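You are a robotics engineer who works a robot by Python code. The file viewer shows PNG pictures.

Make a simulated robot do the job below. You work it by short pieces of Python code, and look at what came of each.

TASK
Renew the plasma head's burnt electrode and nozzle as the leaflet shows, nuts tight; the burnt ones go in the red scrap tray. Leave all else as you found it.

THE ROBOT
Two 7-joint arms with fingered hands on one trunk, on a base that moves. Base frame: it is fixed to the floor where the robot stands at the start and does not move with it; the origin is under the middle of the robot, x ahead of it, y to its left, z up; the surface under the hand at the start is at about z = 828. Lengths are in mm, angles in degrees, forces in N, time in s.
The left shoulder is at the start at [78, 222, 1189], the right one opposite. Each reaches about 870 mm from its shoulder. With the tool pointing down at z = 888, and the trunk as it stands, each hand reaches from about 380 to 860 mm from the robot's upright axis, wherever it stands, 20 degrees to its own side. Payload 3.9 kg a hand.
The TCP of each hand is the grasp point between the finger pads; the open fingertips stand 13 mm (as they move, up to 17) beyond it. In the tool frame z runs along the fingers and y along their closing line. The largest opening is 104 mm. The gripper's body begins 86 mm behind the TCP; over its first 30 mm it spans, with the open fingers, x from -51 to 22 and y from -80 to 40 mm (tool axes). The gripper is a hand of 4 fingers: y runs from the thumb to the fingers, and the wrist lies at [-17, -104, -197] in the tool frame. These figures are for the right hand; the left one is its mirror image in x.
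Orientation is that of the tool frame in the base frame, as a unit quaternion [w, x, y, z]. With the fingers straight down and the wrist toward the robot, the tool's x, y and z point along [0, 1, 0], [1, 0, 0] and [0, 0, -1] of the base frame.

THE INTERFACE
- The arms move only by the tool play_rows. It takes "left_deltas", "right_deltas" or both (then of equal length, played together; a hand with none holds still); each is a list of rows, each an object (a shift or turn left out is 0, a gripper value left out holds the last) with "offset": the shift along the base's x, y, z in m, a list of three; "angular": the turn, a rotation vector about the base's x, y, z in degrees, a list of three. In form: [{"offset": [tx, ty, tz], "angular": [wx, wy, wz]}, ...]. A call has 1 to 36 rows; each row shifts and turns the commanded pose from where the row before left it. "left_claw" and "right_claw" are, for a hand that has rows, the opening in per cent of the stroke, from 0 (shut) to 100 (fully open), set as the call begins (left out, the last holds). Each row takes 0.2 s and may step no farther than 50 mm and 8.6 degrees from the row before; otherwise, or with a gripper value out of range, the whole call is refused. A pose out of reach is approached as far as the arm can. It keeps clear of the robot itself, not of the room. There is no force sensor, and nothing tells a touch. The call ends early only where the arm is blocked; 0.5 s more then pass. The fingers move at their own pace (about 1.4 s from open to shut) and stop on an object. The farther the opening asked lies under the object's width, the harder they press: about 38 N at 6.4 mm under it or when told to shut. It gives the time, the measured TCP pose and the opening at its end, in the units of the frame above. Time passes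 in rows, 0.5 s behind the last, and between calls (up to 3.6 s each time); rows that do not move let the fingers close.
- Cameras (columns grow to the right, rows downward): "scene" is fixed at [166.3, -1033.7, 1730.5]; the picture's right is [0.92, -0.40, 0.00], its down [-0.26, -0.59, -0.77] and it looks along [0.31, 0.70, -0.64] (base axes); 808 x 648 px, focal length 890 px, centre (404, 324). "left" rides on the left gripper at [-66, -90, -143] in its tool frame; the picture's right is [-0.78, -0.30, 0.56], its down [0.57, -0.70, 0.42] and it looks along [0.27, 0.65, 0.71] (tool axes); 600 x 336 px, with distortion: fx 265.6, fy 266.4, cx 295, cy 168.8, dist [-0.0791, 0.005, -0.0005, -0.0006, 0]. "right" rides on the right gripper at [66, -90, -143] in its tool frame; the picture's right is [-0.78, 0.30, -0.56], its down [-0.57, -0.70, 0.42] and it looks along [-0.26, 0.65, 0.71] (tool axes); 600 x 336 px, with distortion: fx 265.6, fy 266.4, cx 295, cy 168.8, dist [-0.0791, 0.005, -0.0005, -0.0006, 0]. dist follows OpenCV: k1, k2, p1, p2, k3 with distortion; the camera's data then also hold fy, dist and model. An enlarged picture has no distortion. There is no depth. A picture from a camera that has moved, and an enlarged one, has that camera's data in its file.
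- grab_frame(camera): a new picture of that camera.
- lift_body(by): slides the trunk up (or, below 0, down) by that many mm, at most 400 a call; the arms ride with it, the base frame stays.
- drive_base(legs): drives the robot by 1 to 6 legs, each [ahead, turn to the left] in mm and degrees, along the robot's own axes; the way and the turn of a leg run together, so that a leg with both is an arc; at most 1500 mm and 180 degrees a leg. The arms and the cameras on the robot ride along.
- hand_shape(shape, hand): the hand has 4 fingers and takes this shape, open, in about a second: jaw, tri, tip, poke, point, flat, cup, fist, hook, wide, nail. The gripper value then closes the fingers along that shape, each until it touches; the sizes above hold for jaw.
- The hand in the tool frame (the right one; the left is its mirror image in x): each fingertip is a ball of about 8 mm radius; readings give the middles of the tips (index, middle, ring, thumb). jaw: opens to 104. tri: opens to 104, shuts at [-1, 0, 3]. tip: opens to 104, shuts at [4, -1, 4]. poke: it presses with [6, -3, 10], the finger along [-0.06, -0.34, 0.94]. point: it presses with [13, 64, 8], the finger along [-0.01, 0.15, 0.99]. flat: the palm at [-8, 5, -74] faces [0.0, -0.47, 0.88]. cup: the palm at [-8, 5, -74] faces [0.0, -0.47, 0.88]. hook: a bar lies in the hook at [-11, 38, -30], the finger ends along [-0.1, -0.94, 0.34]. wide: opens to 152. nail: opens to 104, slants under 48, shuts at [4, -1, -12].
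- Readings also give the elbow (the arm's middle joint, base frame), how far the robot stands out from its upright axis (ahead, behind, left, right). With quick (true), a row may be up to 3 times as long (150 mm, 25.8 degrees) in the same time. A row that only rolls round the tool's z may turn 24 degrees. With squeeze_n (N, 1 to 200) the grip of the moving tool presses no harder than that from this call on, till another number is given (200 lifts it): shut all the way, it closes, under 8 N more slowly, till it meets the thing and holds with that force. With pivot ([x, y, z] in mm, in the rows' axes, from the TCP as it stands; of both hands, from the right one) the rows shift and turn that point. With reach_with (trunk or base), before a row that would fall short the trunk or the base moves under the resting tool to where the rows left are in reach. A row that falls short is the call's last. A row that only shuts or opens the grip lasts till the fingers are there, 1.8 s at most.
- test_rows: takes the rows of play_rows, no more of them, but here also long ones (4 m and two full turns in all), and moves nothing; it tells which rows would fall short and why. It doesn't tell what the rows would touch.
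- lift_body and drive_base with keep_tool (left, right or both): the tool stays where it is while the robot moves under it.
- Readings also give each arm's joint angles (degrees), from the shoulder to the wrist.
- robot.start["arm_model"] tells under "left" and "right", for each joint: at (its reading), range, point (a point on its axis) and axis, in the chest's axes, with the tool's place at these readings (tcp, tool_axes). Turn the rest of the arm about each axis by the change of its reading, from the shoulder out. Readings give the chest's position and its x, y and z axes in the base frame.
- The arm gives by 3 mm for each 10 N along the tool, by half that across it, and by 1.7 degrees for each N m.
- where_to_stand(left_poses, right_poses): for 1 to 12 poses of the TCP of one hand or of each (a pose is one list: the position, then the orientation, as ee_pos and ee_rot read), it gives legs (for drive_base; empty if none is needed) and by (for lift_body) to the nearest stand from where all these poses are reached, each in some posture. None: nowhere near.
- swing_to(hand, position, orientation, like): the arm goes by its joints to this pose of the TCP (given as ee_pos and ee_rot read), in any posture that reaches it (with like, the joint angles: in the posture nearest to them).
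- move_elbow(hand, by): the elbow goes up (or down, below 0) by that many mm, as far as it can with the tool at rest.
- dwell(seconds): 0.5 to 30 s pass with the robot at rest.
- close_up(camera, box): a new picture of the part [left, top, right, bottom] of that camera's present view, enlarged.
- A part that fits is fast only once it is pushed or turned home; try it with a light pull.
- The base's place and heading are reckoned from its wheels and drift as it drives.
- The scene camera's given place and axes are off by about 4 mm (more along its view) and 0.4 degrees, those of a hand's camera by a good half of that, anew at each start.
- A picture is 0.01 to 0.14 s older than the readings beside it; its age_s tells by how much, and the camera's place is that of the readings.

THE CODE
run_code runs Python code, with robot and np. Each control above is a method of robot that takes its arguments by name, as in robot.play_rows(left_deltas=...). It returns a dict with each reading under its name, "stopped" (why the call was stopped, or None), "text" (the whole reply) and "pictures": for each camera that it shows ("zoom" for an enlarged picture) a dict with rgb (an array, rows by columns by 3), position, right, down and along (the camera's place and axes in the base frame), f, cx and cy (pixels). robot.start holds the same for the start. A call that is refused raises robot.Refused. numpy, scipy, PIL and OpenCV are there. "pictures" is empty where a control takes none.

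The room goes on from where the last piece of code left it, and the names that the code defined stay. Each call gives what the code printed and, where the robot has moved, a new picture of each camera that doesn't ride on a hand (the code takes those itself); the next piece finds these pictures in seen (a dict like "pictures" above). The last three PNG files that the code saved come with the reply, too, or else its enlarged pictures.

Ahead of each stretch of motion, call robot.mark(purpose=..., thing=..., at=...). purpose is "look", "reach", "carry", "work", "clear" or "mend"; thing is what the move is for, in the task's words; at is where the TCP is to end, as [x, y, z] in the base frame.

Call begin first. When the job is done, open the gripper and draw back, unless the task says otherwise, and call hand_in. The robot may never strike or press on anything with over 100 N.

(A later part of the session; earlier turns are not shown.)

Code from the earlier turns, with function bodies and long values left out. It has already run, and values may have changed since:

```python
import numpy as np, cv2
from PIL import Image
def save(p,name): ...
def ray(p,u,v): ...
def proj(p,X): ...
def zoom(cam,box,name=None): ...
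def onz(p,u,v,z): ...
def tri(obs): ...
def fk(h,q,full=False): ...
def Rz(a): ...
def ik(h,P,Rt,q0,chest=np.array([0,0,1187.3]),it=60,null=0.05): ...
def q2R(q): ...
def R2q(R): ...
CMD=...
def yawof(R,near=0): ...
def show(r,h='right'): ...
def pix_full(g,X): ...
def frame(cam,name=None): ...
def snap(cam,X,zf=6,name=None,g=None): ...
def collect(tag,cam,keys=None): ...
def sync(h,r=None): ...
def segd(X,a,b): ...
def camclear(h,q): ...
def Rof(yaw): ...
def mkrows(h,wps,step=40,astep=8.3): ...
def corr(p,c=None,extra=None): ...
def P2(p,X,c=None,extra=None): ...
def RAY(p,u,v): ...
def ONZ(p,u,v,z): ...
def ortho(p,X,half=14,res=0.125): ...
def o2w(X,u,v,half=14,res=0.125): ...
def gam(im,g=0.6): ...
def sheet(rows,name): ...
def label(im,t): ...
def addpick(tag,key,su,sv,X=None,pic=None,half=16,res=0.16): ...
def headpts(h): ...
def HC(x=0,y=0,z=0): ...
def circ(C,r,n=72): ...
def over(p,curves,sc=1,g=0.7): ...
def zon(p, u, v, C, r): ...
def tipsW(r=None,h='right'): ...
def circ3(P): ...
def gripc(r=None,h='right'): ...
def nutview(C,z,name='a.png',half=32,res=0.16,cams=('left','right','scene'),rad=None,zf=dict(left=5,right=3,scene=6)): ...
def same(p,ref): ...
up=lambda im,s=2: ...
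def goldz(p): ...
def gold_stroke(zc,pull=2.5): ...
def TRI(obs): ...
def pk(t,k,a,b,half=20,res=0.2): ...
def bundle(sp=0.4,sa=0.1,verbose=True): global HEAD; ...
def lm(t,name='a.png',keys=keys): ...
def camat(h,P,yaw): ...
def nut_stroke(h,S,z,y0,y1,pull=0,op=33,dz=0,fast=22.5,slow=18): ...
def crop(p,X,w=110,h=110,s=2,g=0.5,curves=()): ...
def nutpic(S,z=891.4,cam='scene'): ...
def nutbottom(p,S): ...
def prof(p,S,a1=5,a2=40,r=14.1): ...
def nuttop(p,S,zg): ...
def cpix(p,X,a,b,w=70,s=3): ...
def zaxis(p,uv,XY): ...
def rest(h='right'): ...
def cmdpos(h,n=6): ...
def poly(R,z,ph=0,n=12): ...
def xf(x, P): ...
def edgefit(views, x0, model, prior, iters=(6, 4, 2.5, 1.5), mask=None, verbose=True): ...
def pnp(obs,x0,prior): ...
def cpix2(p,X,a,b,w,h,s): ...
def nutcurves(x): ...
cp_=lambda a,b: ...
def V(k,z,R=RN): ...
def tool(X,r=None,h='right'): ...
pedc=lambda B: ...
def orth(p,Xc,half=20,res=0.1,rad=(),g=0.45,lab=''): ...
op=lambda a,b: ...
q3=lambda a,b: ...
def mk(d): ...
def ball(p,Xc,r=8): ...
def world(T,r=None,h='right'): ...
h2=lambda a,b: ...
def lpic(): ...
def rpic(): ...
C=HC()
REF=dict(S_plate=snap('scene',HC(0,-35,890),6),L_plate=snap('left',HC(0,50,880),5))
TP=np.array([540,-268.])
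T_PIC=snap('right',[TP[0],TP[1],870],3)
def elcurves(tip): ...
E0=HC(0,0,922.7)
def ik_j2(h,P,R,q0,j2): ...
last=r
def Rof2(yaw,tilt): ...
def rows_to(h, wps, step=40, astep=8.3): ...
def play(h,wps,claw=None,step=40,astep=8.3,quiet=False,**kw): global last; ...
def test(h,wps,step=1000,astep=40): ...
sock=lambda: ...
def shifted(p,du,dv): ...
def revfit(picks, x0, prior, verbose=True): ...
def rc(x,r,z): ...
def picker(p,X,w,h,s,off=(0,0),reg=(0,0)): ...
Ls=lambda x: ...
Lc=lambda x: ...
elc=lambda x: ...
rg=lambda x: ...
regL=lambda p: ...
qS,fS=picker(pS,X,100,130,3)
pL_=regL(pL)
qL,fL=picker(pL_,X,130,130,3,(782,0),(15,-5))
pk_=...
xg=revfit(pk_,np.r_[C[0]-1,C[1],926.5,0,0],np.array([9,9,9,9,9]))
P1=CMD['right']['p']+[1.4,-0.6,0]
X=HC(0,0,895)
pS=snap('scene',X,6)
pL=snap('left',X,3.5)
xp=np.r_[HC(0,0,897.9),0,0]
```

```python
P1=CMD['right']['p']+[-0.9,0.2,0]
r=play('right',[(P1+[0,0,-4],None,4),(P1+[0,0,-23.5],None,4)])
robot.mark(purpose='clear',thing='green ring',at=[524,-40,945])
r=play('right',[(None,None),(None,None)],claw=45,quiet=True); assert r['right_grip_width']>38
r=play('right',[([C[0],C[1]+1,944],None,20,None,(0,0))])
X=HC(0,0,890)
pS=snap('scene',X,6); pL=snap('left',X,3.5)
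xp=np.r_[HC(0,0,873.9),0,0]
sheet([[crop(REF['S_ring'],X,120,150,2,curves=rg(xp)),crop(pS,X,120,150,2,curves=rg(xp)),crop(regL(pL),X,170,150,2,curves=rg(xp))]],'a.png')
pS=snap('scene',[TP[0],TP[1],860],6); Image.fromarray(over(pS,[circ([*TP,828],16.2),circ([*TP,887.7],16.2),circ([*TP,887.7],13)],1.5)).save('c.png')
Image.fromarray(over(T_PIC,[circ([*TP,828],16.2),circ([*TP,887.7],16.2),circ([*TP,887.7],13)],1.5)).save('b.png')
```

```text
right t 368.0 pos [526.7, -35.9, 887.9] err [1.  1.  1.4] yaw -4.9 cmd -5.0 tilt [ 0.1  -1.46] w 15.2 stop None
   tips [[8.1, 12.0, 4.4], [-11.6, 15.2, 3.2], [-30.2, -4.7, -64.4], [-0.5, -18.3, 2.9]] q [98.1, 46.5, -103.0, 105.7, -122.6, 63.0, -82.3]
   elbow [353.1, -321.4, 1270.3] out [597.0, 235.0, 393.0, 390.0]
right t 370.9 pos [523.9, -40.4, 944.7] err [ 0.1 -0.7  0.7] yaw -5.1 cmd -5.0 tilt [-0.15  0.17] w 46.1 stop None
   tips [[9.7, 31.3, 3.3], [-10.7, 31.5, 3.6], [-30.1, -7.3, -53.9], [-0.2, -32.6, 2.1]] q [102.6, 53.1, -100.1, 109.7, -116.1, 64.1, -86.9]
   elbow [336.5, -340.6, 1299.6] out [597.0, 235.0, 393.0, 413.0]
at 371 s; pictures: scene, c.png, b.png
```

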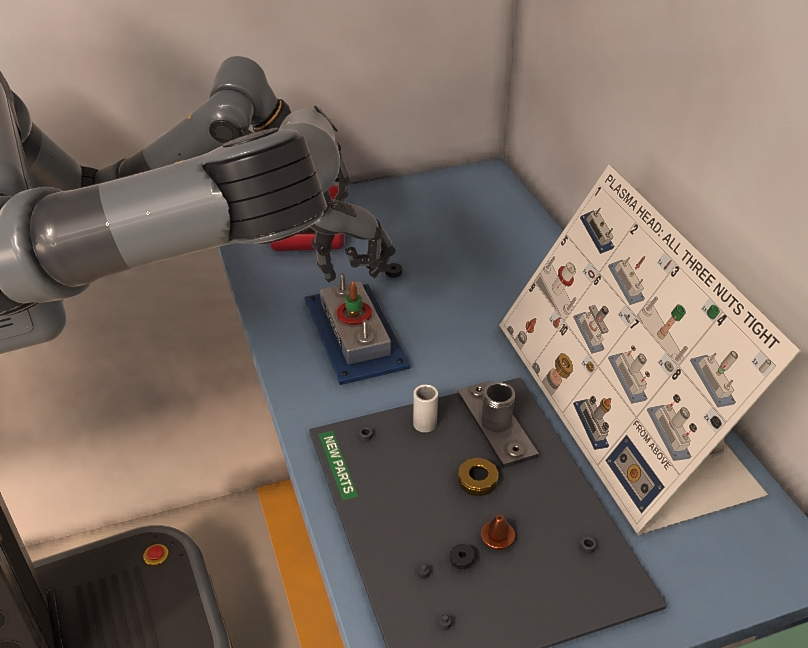

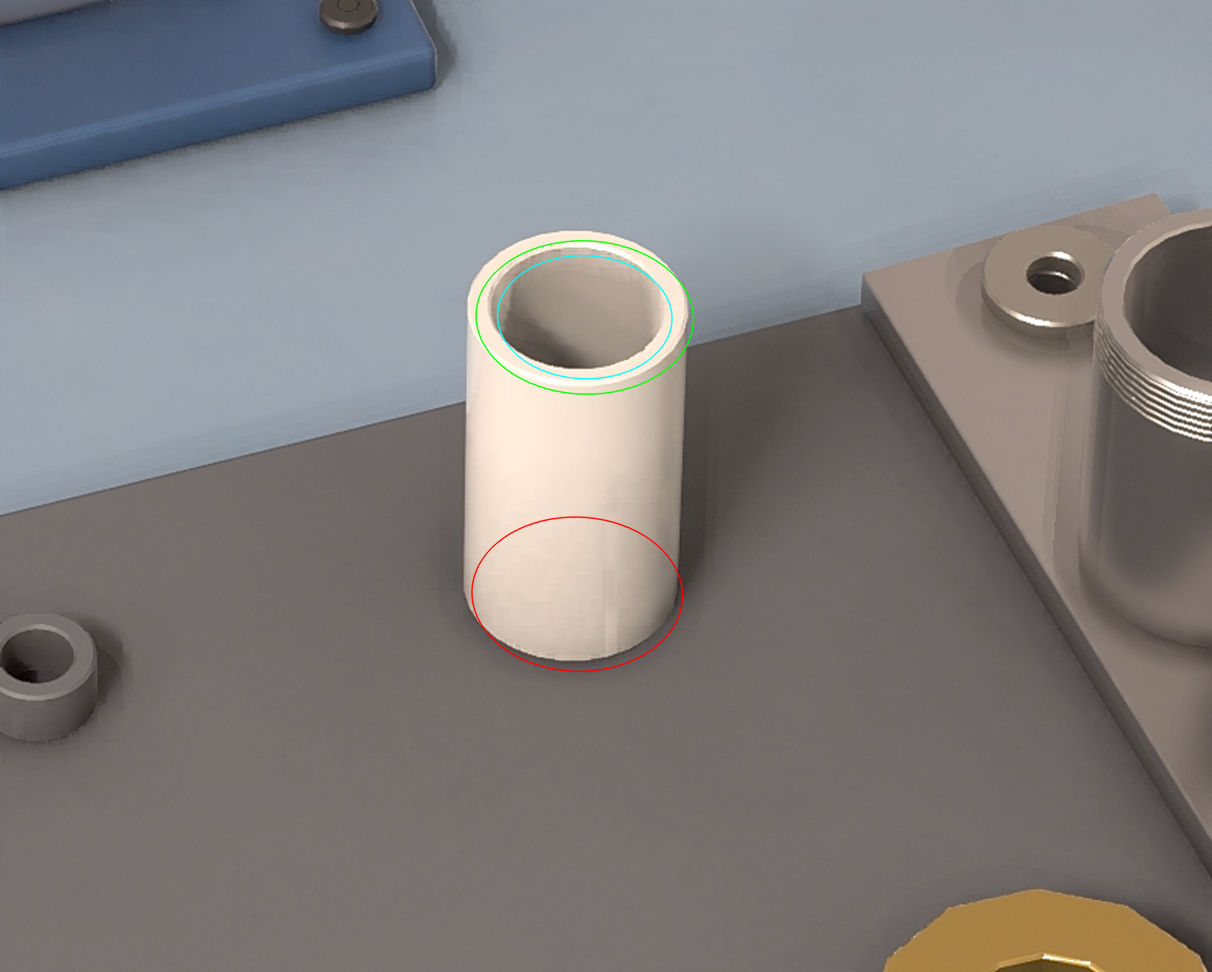

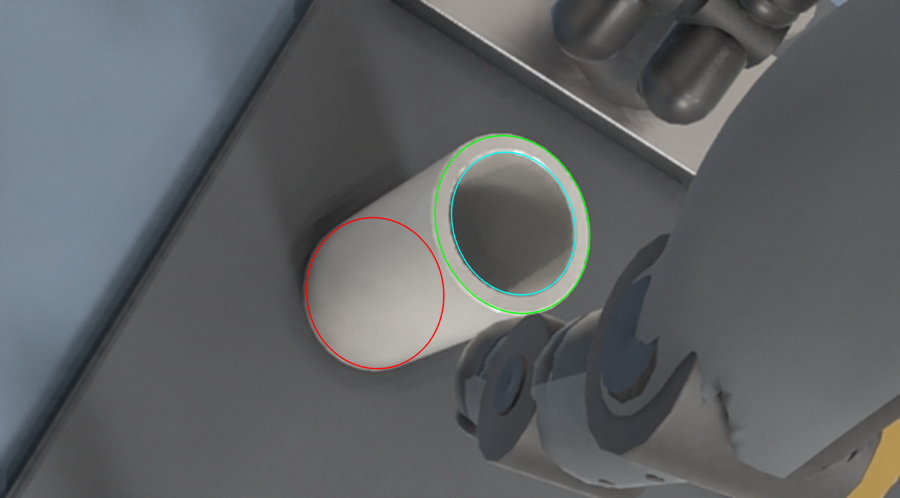

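View /workdir/runs/start0/a.png

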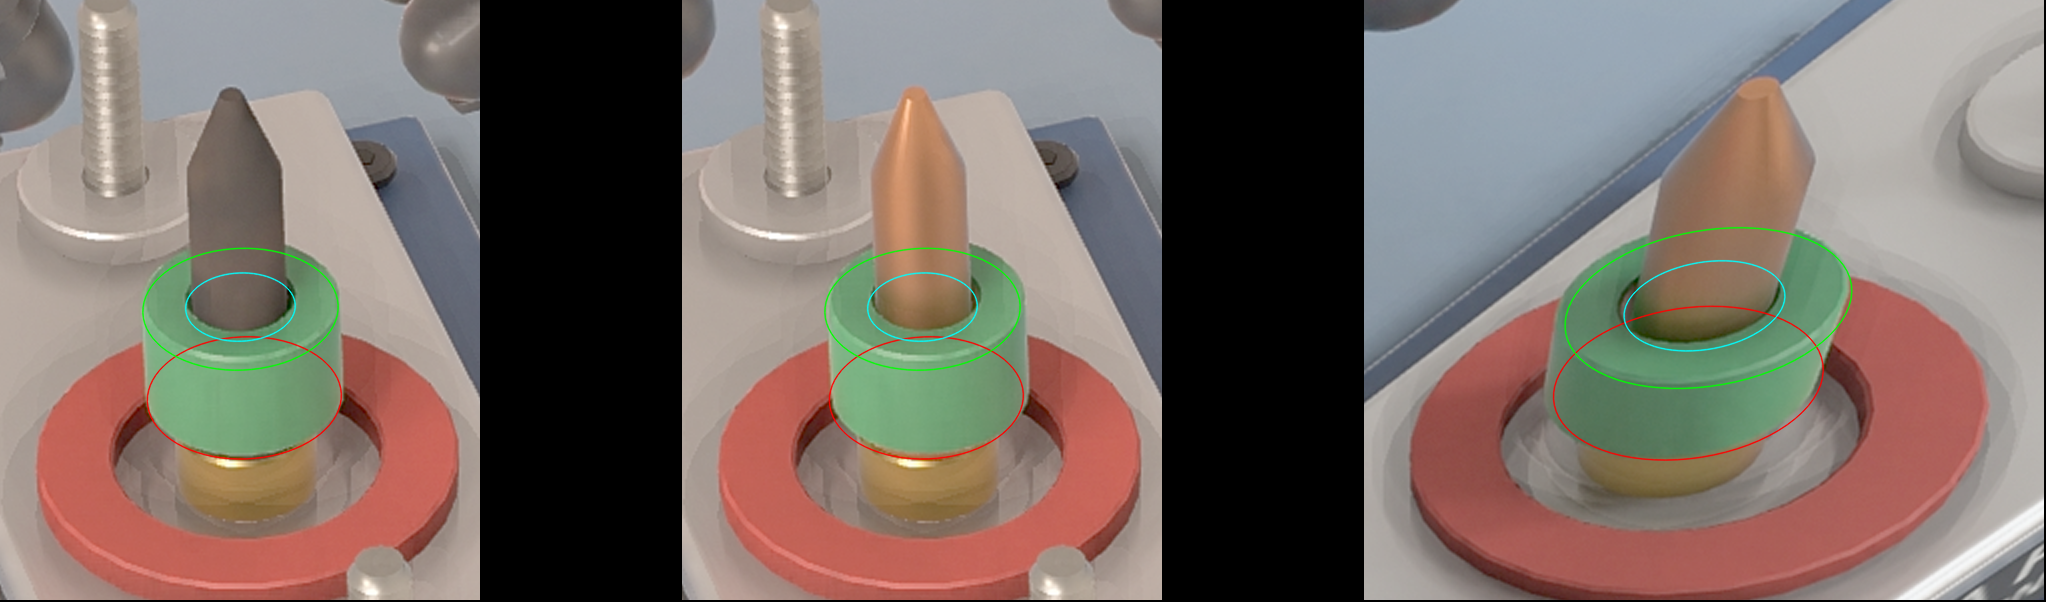

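```python
TB=np.array([540,-266.8,887.7])
robot.mark(purpose='reach',thing='white ceramic tube',at=[540.8,-266.2,866])
r=play('right',[([533,-170,945],None,44),([540.8,-260,915],None,33),([540.8,-266.2,890],None,14),([540.8,-266.2,866],None,9)])
print(tool(TB).round(1))
pR=snap('right',TB+[0,0,-25],3); W=tipsW()
Image.fromarray(over(pR,[circ(TB,16.3),circ([*TB[:2],828],16.3)]+[ball(pR,w) for w in W[[0,1,3]]],2)).save('a.png')
```

```text
right t 373.5 pos [540.4, -265.4, 867.8] err [-0.4  0.8  1.8] yaw -5.1 cmd -5.0 tilt [-0.15  0.17] w 46.1 stop None
   tips [[9.7, 31.3, 3.3], [-10.7, 31.5, 3.6], [-30.1, -7.3, -53.9], [-0.2, -32.6, 2.1]] q [91.7, 82.3, -112.4, 109.9, -125.3, 38.5, -105.9]
   elbow [237.5, -459.2, 1274.0] out [607.0, 235.0, 393.0, 538.0]
[ -1.4  -0.3 -19.9]
at 374 s; pictures: scene, a.png
```

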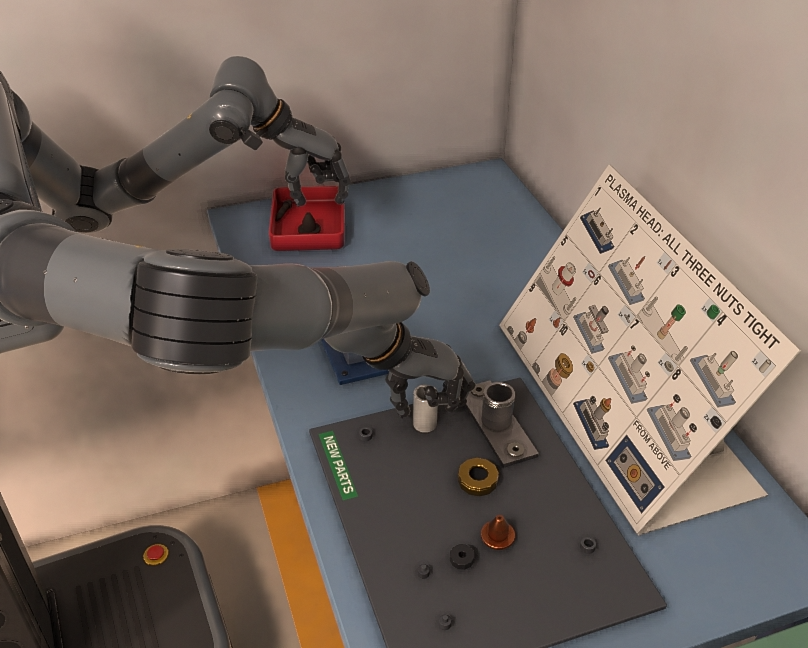

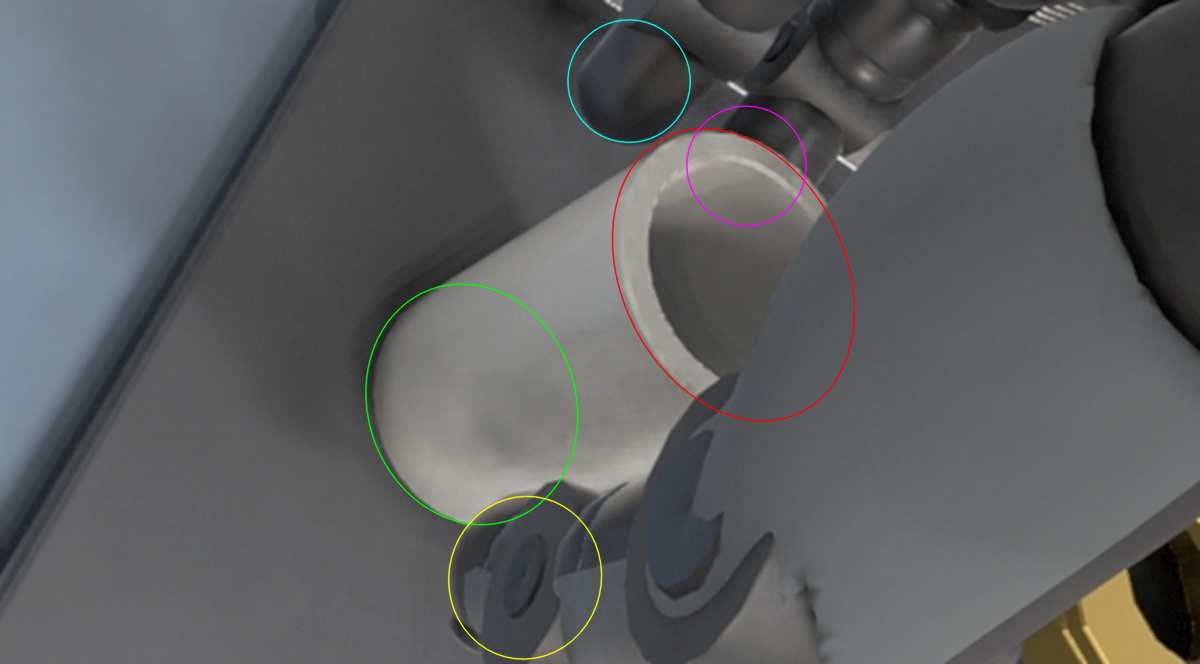

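```python
r=play('right',[(None,None),(None,None),(None,None)],claw=0,squeeze_n=12)
gripc(); T=np.array(last['right_fingertips'])[[0,1,3]]; cc,_=circ3(T); assert np.linalg.norm(cc)<5
robot.mark(purpose='carry',thing='white ceramic tube',at=[524.5,-39,901])
off=(Rof(-5)@np.r_[cc*0.7,0])[:2]
r=play('right',[([540.8,-266,885],None,10),([538,-240,950],None,35),([528,-110,980],None,45),([C[0]-off[0],C[1]-off[1],976],None,24),([C[0]-off[0],C[1]-off[1],940],None,9)])
X=HC(0,0,905)
pS=snap('scene',X,6); pL=snap('left',X,3)
tb=lambda x:[rc(x,16.3,0.3),rc(x,16.3,59.4)]
ringtop=lambda:[circ(HC(0,0,889.6),12.4)]
xp=np.r_[HC(0,0,900.5),0,0]
sheet([[crop(pS,X+[0,0,15],120,220,2,curves=tb(xp)+ringtop()),crop(pL,X,200,166,2,curves=tb(xp)+ringtop()+[circ(HC(0,0,865.5),17.5)])]],'a.png')
```

```text
right t 375.2 pos [540.3, -265.5, 867.7] err [-0.5  0.7  1.7] yaw -5.1 cmd -5.0 tilt [-0.15  0.17] w 26.0 stop None
   tips [[9.0, 19.8, 3.9], [-11.2, 20.0, 3.7], [-30.0, -6.8, -59.4], [-0.5, -21.0, 2.7]] q [91.6, 82.3, -112.4, 109.9, -125.3, 38.4, -105.9]
   elbow [237.5, -459.2, 1274.0] out [599.0, 235.0, 393.0, 538.0]
grip centre tool [-1.3  0.7] R-8 13.7 world [ 540.9 -266.8] z [863.8 863.9 865.1]
right t 378.6 pos [522.6, -40.0, 940.6] err [-0.8 -0.3  0.6] yaw -5.1 cmd -5.0 tilt [-0.15  0.17] w 25.7 stop None
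   tips [[9.0, 19.8, 3.9], [-11.2, 20.0, 3.7], [-29.3, -4.4, -63.7], [-0.5, -21.0, 2.7]] q [103.7, 52.4, -102.1, 109.4, -115.9, 62.8, -85.8]
   elbow [337.8, -336.9, 1304.2] out [597.0, 235.0, 393.0, 410.0]
at 379 s; pictures: scene, a.png
```

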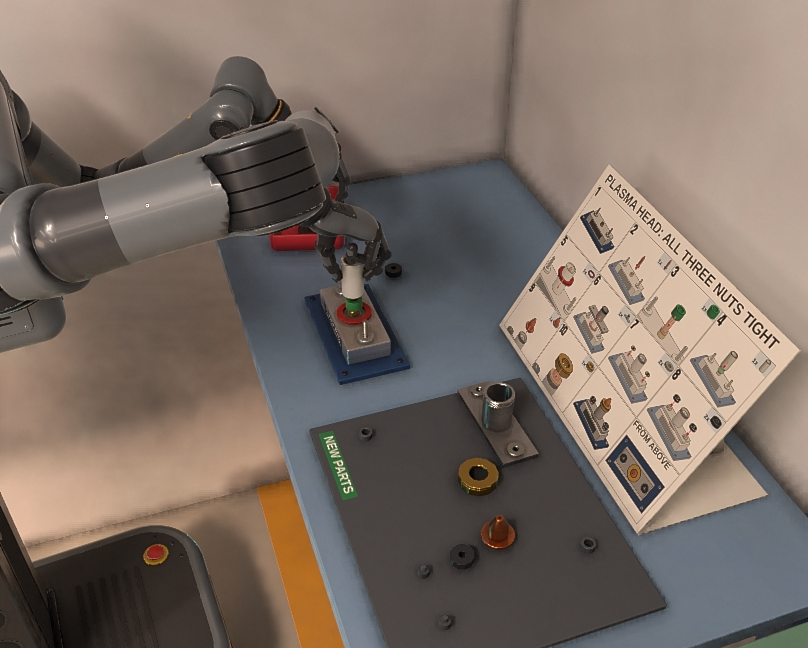

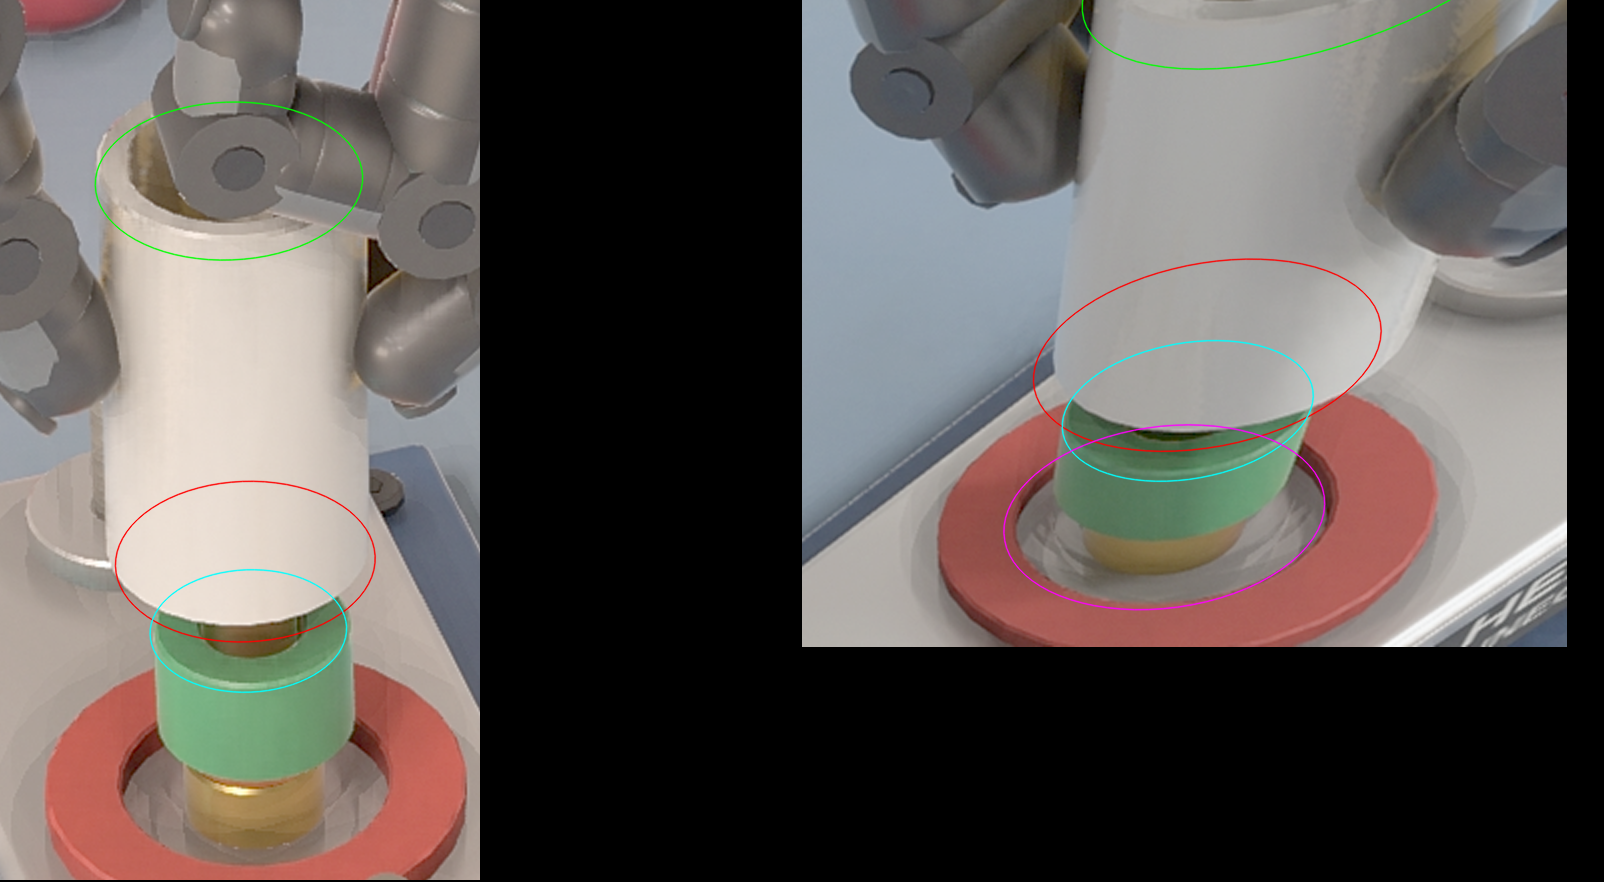

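```python
qS,fS=picker(pS,X+[0,0,15],120,220,2); qL,fL=picker(pL,X,200,166,2,(802,0),(11,-6))
Rt_=lambda x:x[5]
pk_=fS('cyl',Rt_,0,[(98,165),(107,540),(368,250),(368,540)])+fS('c',Rt_,0.4,[(240,625),(160,610),(335,597)])+fS('c',Rt_,59.5,[(200,238),(130,213)])
pk_+=fL('cyl',Rt_,0,[(1090,30),(1054,350),(1437,265),(1412,335)])+fL('c',Rt_,.4,[(1185,432),(1075,400),(1310,410),(1400,355)])
xt=revfit(pk_,np.r_[C[0]-1,C[1],902,0,0,16.3],np.array([9,9,9,9,9,.3]))
pg=fS('cyl',12.3,0,[(155,650),(160,730),(352,640),(354,715)])+fS('c',12.3,.3,[(255,780)])+fL('cyl',12.3,0,[(1060,440),(1054,490),(1311,420),(1290,485)])+fL('c',12.3,.3,[(1160,540)])
xg=revfit(pg,np.r_[C[0],C[1],873.8,0,0],np.array([9,9,.3,.3,.3]))
print('tube rel axis',(xt[:2]-C[:2]).round(2),'ring rel axis',(xg[:2]-C[:2]).round(2))
```

```text
fit [522.4, -40.89, 903.67, 0.44, 1.75, 16.56] sd [0.12, 0.15, 0.16, 0.3, 0.19, 0.08] 
 res [-0.2, -0.6, -0.1, 0.2, -0.0, -0.2, 0.0, -0.1, -0.0, -0.2, 0.2, 0.1, 0.1, 0.1, -0.0, 0.3, 0.4]
fit [524.56, -40.23, 874.09, -0.07, 0.02] sd [0.09, 0.15, 0.2, 0.3, 0.29] 
 res [0.1, -0.0, 0.2, 0.1, -0.1, 0.2, 0.0, 0.6, 0.9, 0.0]
tube rel axis [-1.37 -0.21] ring rel axis [0.78 0.45]
at 379 s; pictures: none, as the robot has not moved
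```

```python
robot.mark(purpose='work',thing='white ceramic tube',at=[524,-39,898])
r=play('right',[(CMD['right']['p']+[0.75,0.8,-11.5],None,4,None,(-0.44,-1.75))])
X=HC(0,0,890)
pS=snap('scene',X,6); pL=snap('left',X,4)
xp=np.r_[HC(0.5,0.3,892.2),0,0]; tb=lambda x:[rc(x,16.5,0.4)]
ringtop=lambda:[circ(HC(0.7,0.45,874.3),12.3)]
sheet([[crop(pS,X,110,130,3,curves=tb(xp)+ringtop()),crop(shifted(pL,5.5*pL['f']/qL['f'],-3*pL['f']/qL['f']),X,170,130,3,curves=tb(xp)+ringtop()+[circ(HC(0,0,865.5),17.5)])]],'a.png')
```

```text
right t 379.6 pos [525.7, -39.0, 929.6] err [ 1.6 -0.1  1.1] yaw -5.0 cmd -5.0 tilt [ 1.52 -0.47] w 25.7 stop None
   tips [[9.0, 19.8, 3.9], [-11.2, 20.0, 3.7], [-29.3, -4.4, -63.7], [-0.5, -21.0, 2.7]] q [102.9, 50.5, -102.7, 109.3, -119.4, 63.4, -83.0]
   elbow [344.9, -328.3, 1297.5] out [597.0, 235.0, 393.0, 402.0]
at 380 s; pictures: scene
```

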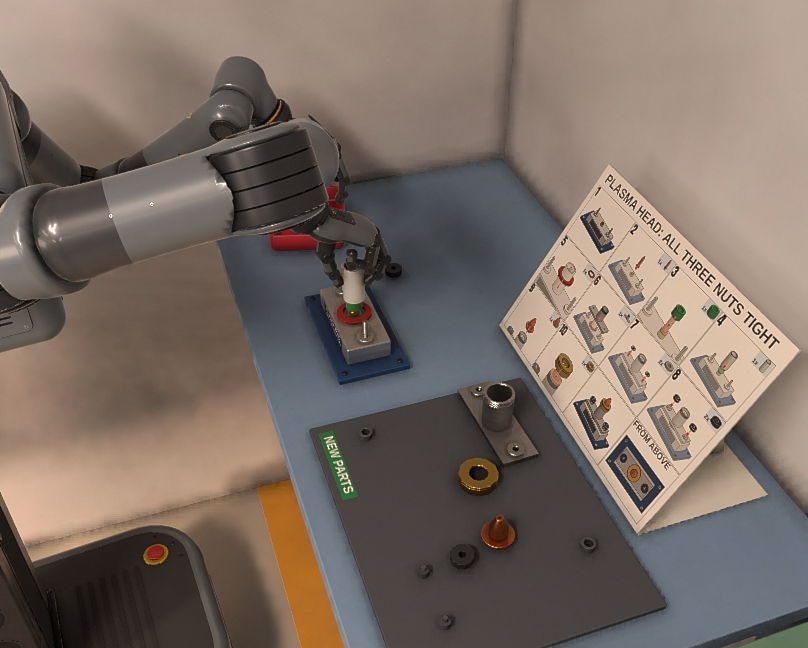

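View /workdir/runs/start0/a.png

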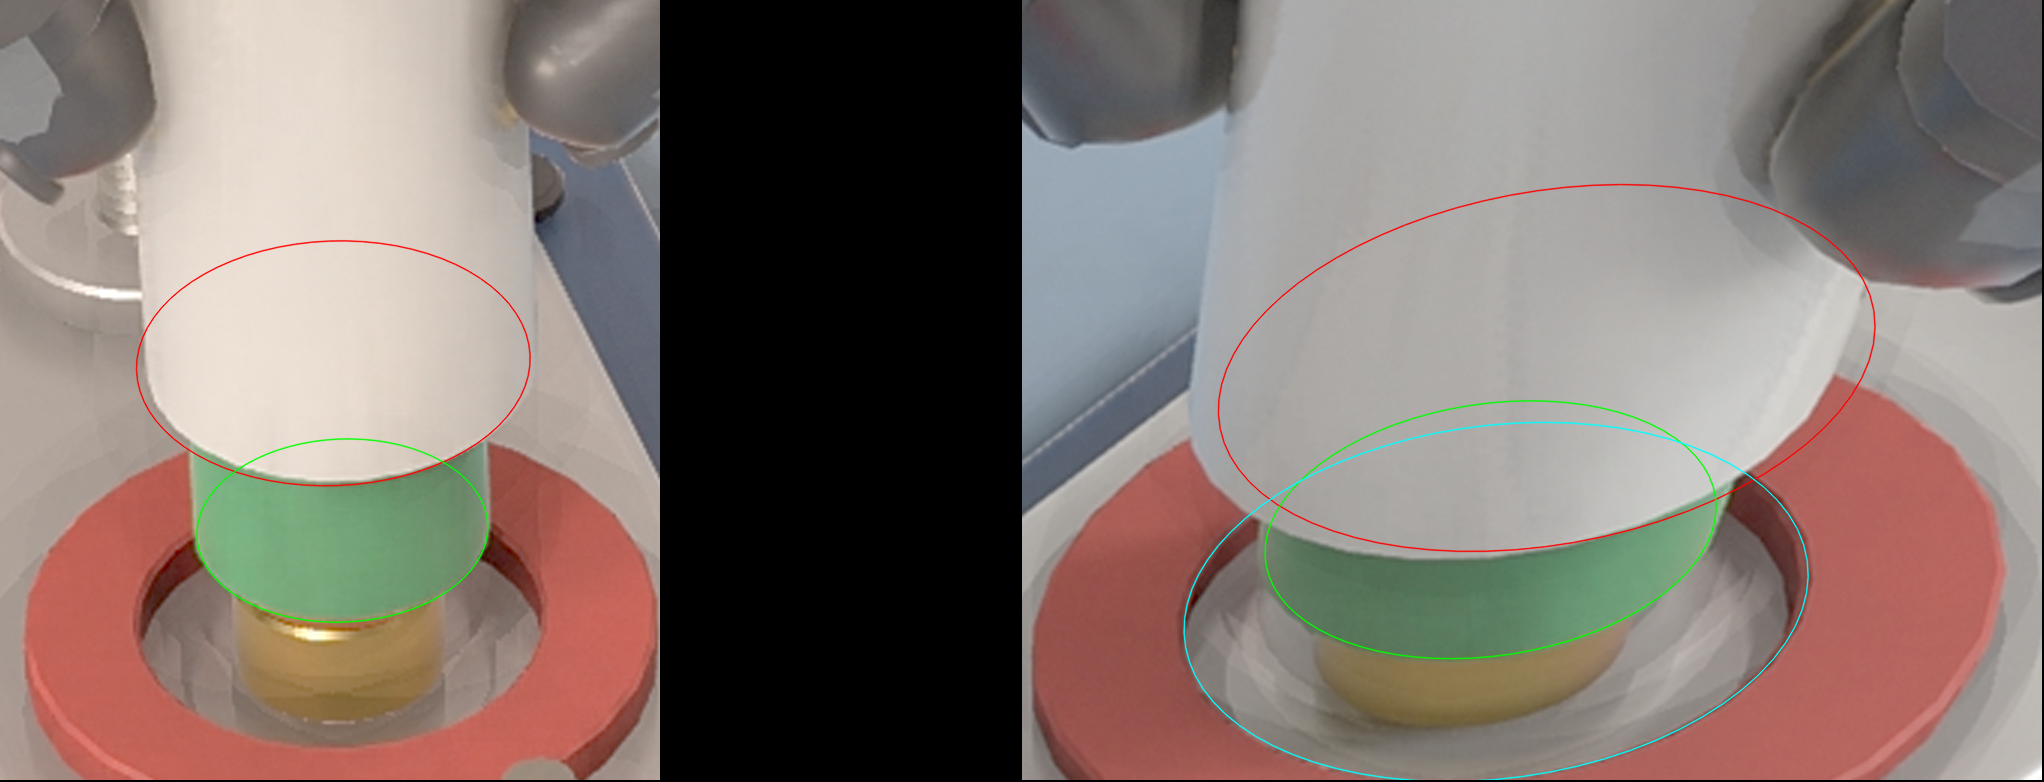

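```python
import inspect
print([k for k in REF])
ps=snap('scene',HC(0,0,905),6); pl=snap('left',HC(0,0,905),3.4); pr=snap('right',HC(0,0,900),3)
cv=[circ(HC(0,0,892.3),16.5),circ(HC(0,0,865.5),17.5),circ(HC(0.7,0.4,889.9),12.35),circ(HC(0,0,951.8),16.5)]
sheet([[crop(ps,HC(0,0,905),200,260,2,0.6,cv),crop(pl,HC(0,0,905),200,160,2,0.6,cv)]],'a.png')
save(pr,'b.png')
```

```text
['S_plate', 'L_plate', 'S_grip', 'R_grip', 'L_grip', 'S_up', 'R_up', 'L_up', 'S_tube', 'S_ring', 'L_ring', 'S_el']
at 380 s; pictures: a.png, b.png
```

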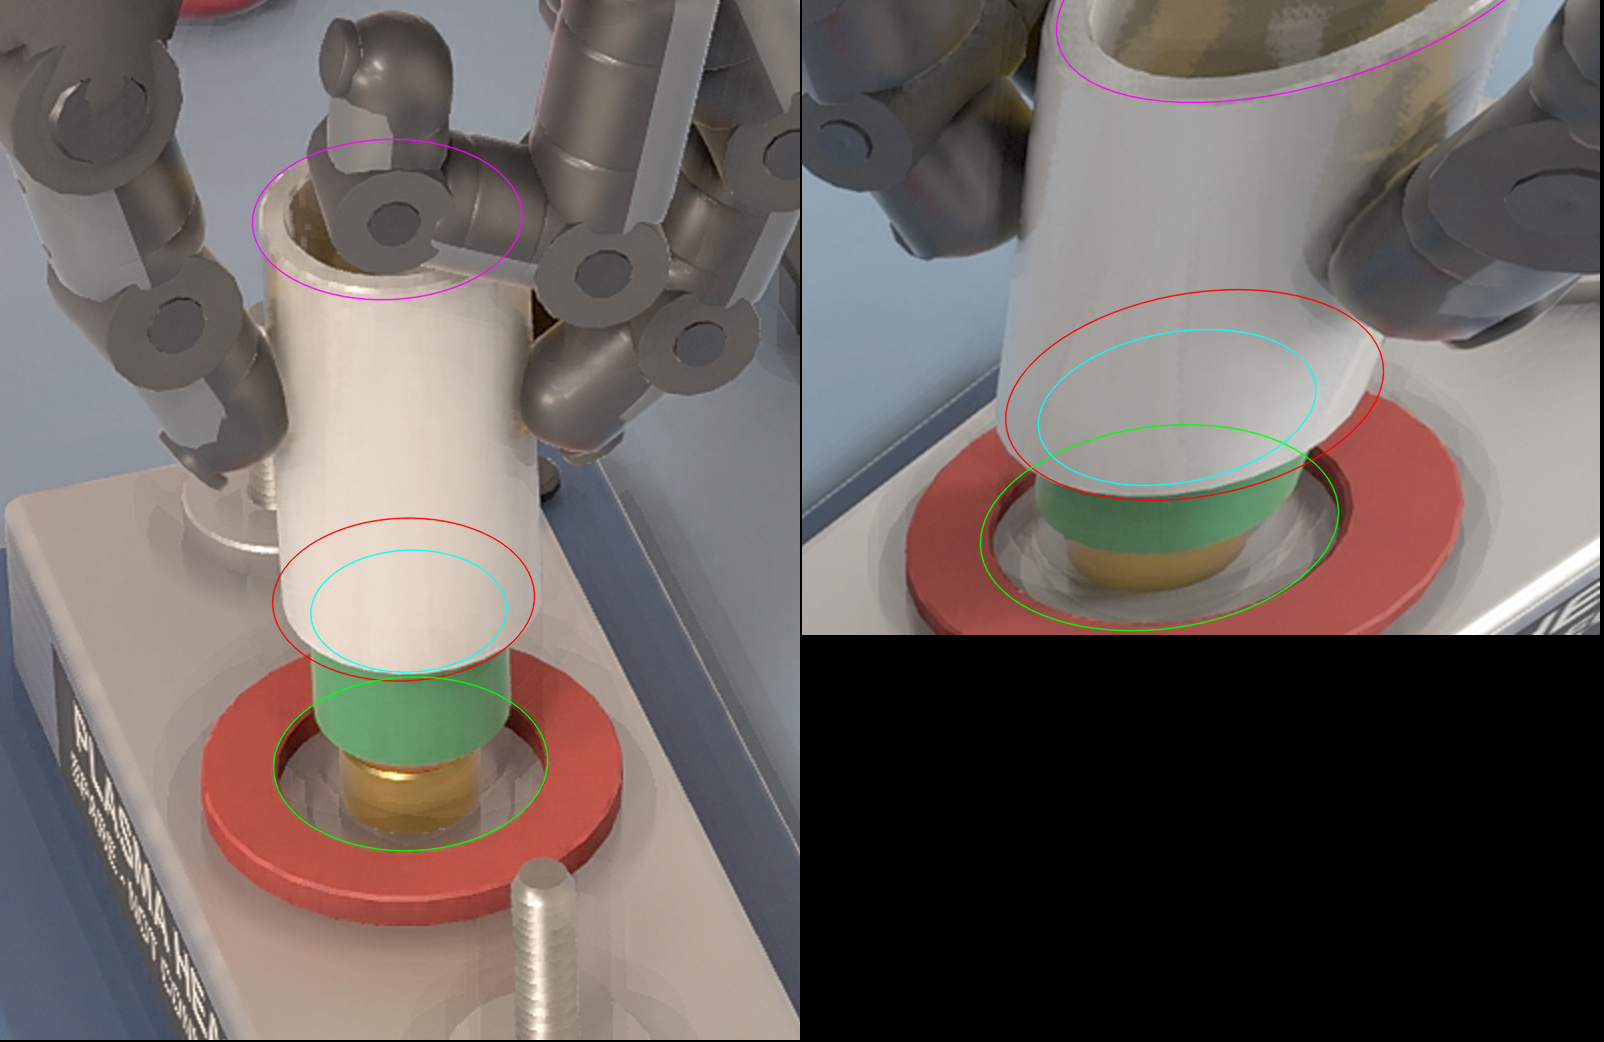

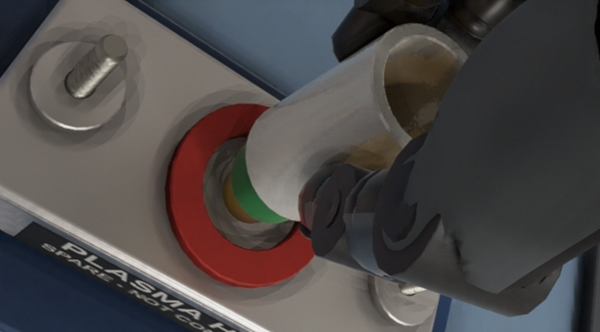

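```python
robot.mark(purpose='carry',thing='white tube',at=[523.0,-39.2,898])
p=CMD['right']['p'].copy()
r=play('right',[(p+[-1.1,-0.1,-0.5],None),(p+[-1.1,-0.1,-9],None,2.2)])
gripc()
ps=snap('scene',HC(0,0,905),6); pl=snap('left',HC(0,0,895),3.4)
cv=[circ(HC(0,0,883.8),16.5),circ(HC(0,0,865.5),17.5),circ(HC(0,0,943.3),16.5)]
sheet([[crop(ps,HC(0,0,905),200,260,2,0.6,cv),crop(shifted(pl,7,-3),HC(0,0,895),200,160,2,0.6,cv)]],'a.png')
```

```text
right t 381.0 pos [524.3, -38.5, 920.7] err [1.3 0.5 1.2] yaw -4.9 cmd -5.0 tilt [ 1.52 -0.47] w 25.6 stop None
   tips [[9.0, 19.8, 3.9], [-11.2, 20.0, 3.7], [-29.3, -4.4, -63.7], [-0.5, -21.0, 2.7]] q [102.1, 49.9, -103.1, 109.2, -120.5, 63.1, -82.1]
   elbow [346.1, -328.1, 1293.4] out [597.0, 235.0, 393.0, 400.0]
grip centre tool [-1.3  0.7] R-8 13.7 world [525.  -39.9] z [917.3 917.6 917.4]
at 381 s; pictures: scene, a.png
```

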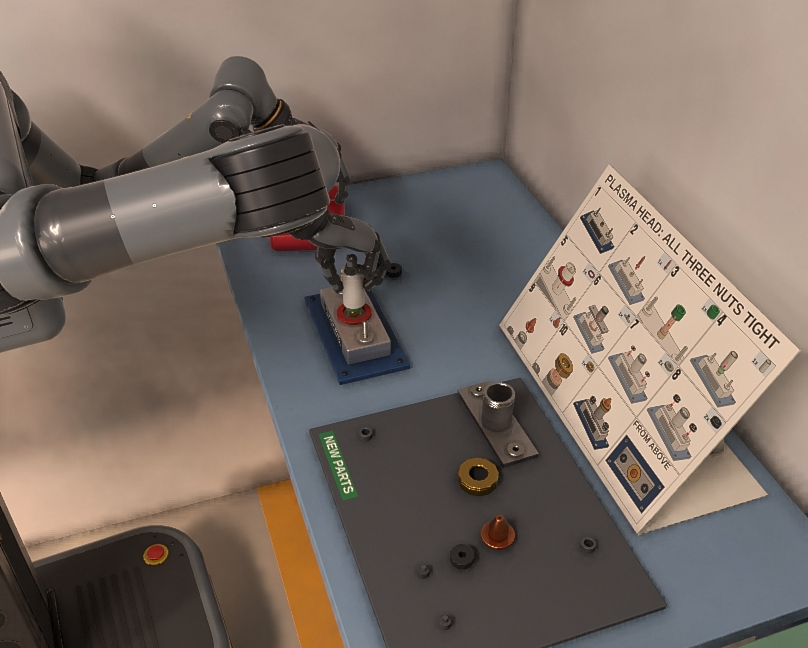

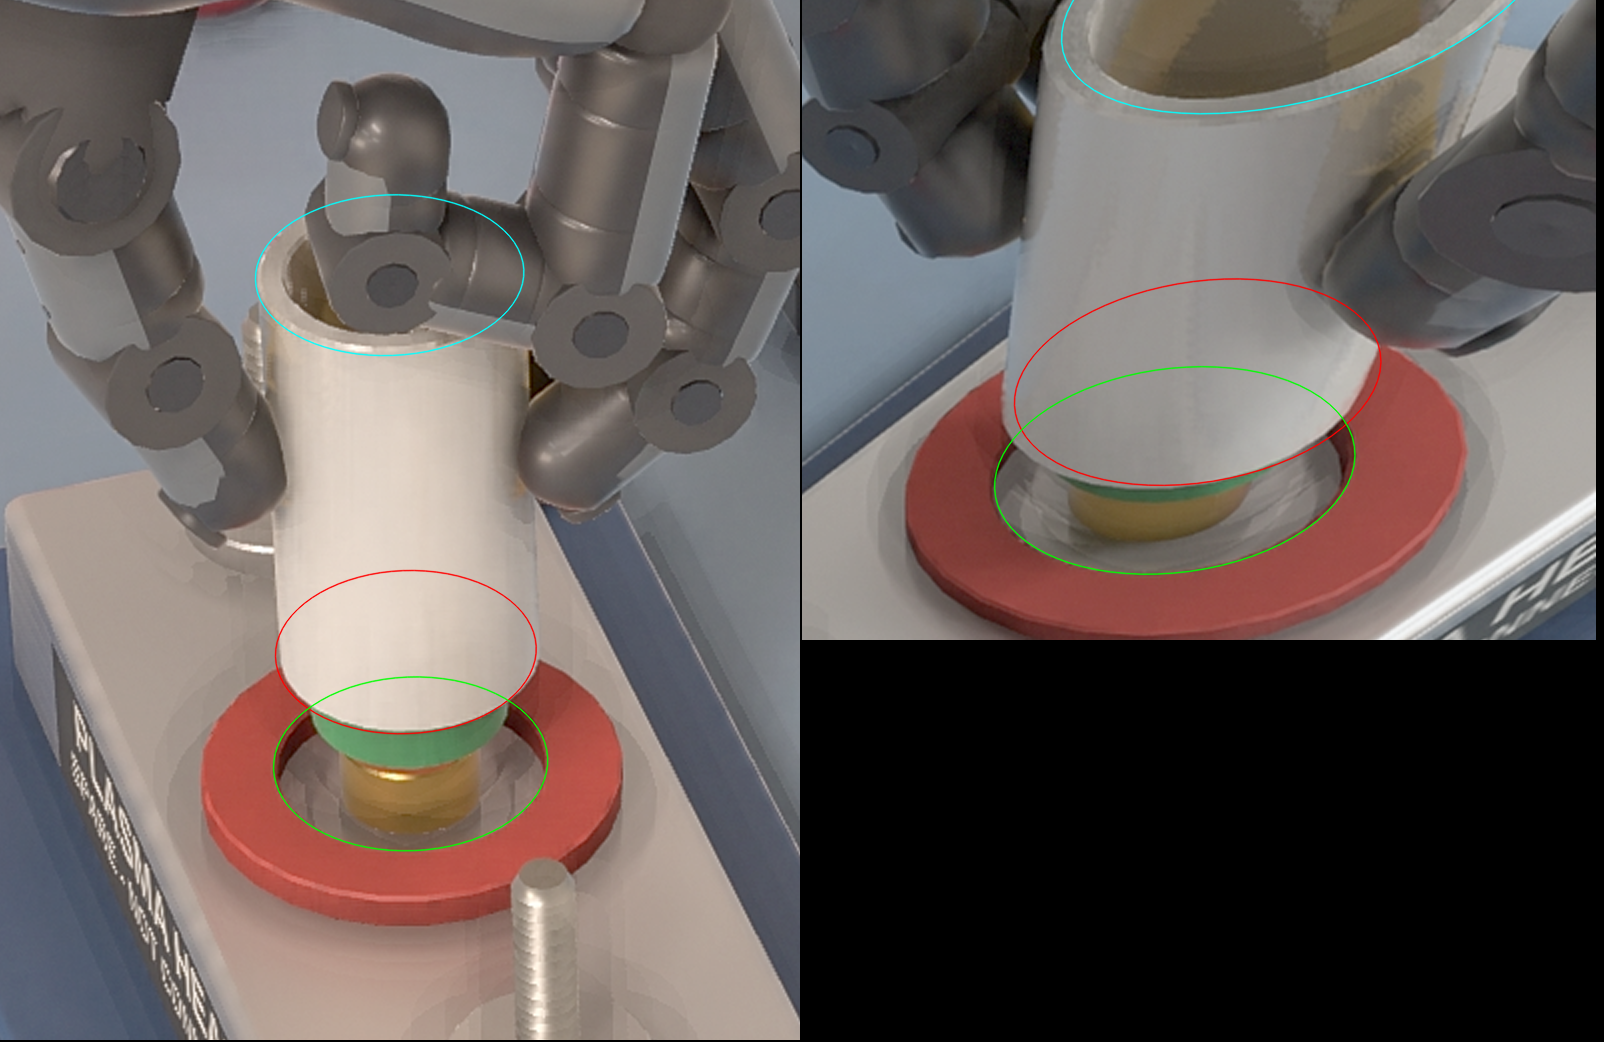

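```python
p=CMD['right']['p'].copy()
r=play('right',[([p[0]-0.2,p[1]-0.2,903],None,4.2),([p[0]-0.2,p[1]-0.2,896.7],None,2.2)])
gripc()
ps=snap('scene',HC(0,0,895),6); pl=snap('left',HC(0,0,890),3.4)
cv=[circ(HC(0,0,861.5),16.5),circ(HC(0,0,865.5),17.5),circ(HC(0,0,921),16.5)]
S0=REF['S_tube']
sheet([[crop(ps,HC(0,0,895),200,220,2,0.6,cv),crop(S0,HC(0,0,895),200,220,2,0.6,cv)],[crop(shifted(pl,5,-3),HC(0,0,890),200,160,2,0.6,cv)]],'a.png')
```

```text
right t 382.8 pos [522.9, -39.4, 901.1] err [ 0.1 -0.2  4.4] yaw -4.9 cmd -5.0 tilt [ 1.35 -0.63] w 25.0 stop None
   tips [[7.5, 19.0, 3.9], [-11.2, 20.0, 3.7], [-29.7, -4.4, -65.1], [-0.5, -21.0, 2.7]] q [100.2, 48.2, -103.9, 108.3, -123.1, 62.6, -80.3]
   elbow [348.7, -324.4, 1285.5] out [596.0, 235.0, 393.0, 396.0]
grip centre tool [-2.9  0.3] R-8 13.4 world [523.  -42.3] z [897.6 898.  897.9]
at 383 s; pictures: scene, a.png
```

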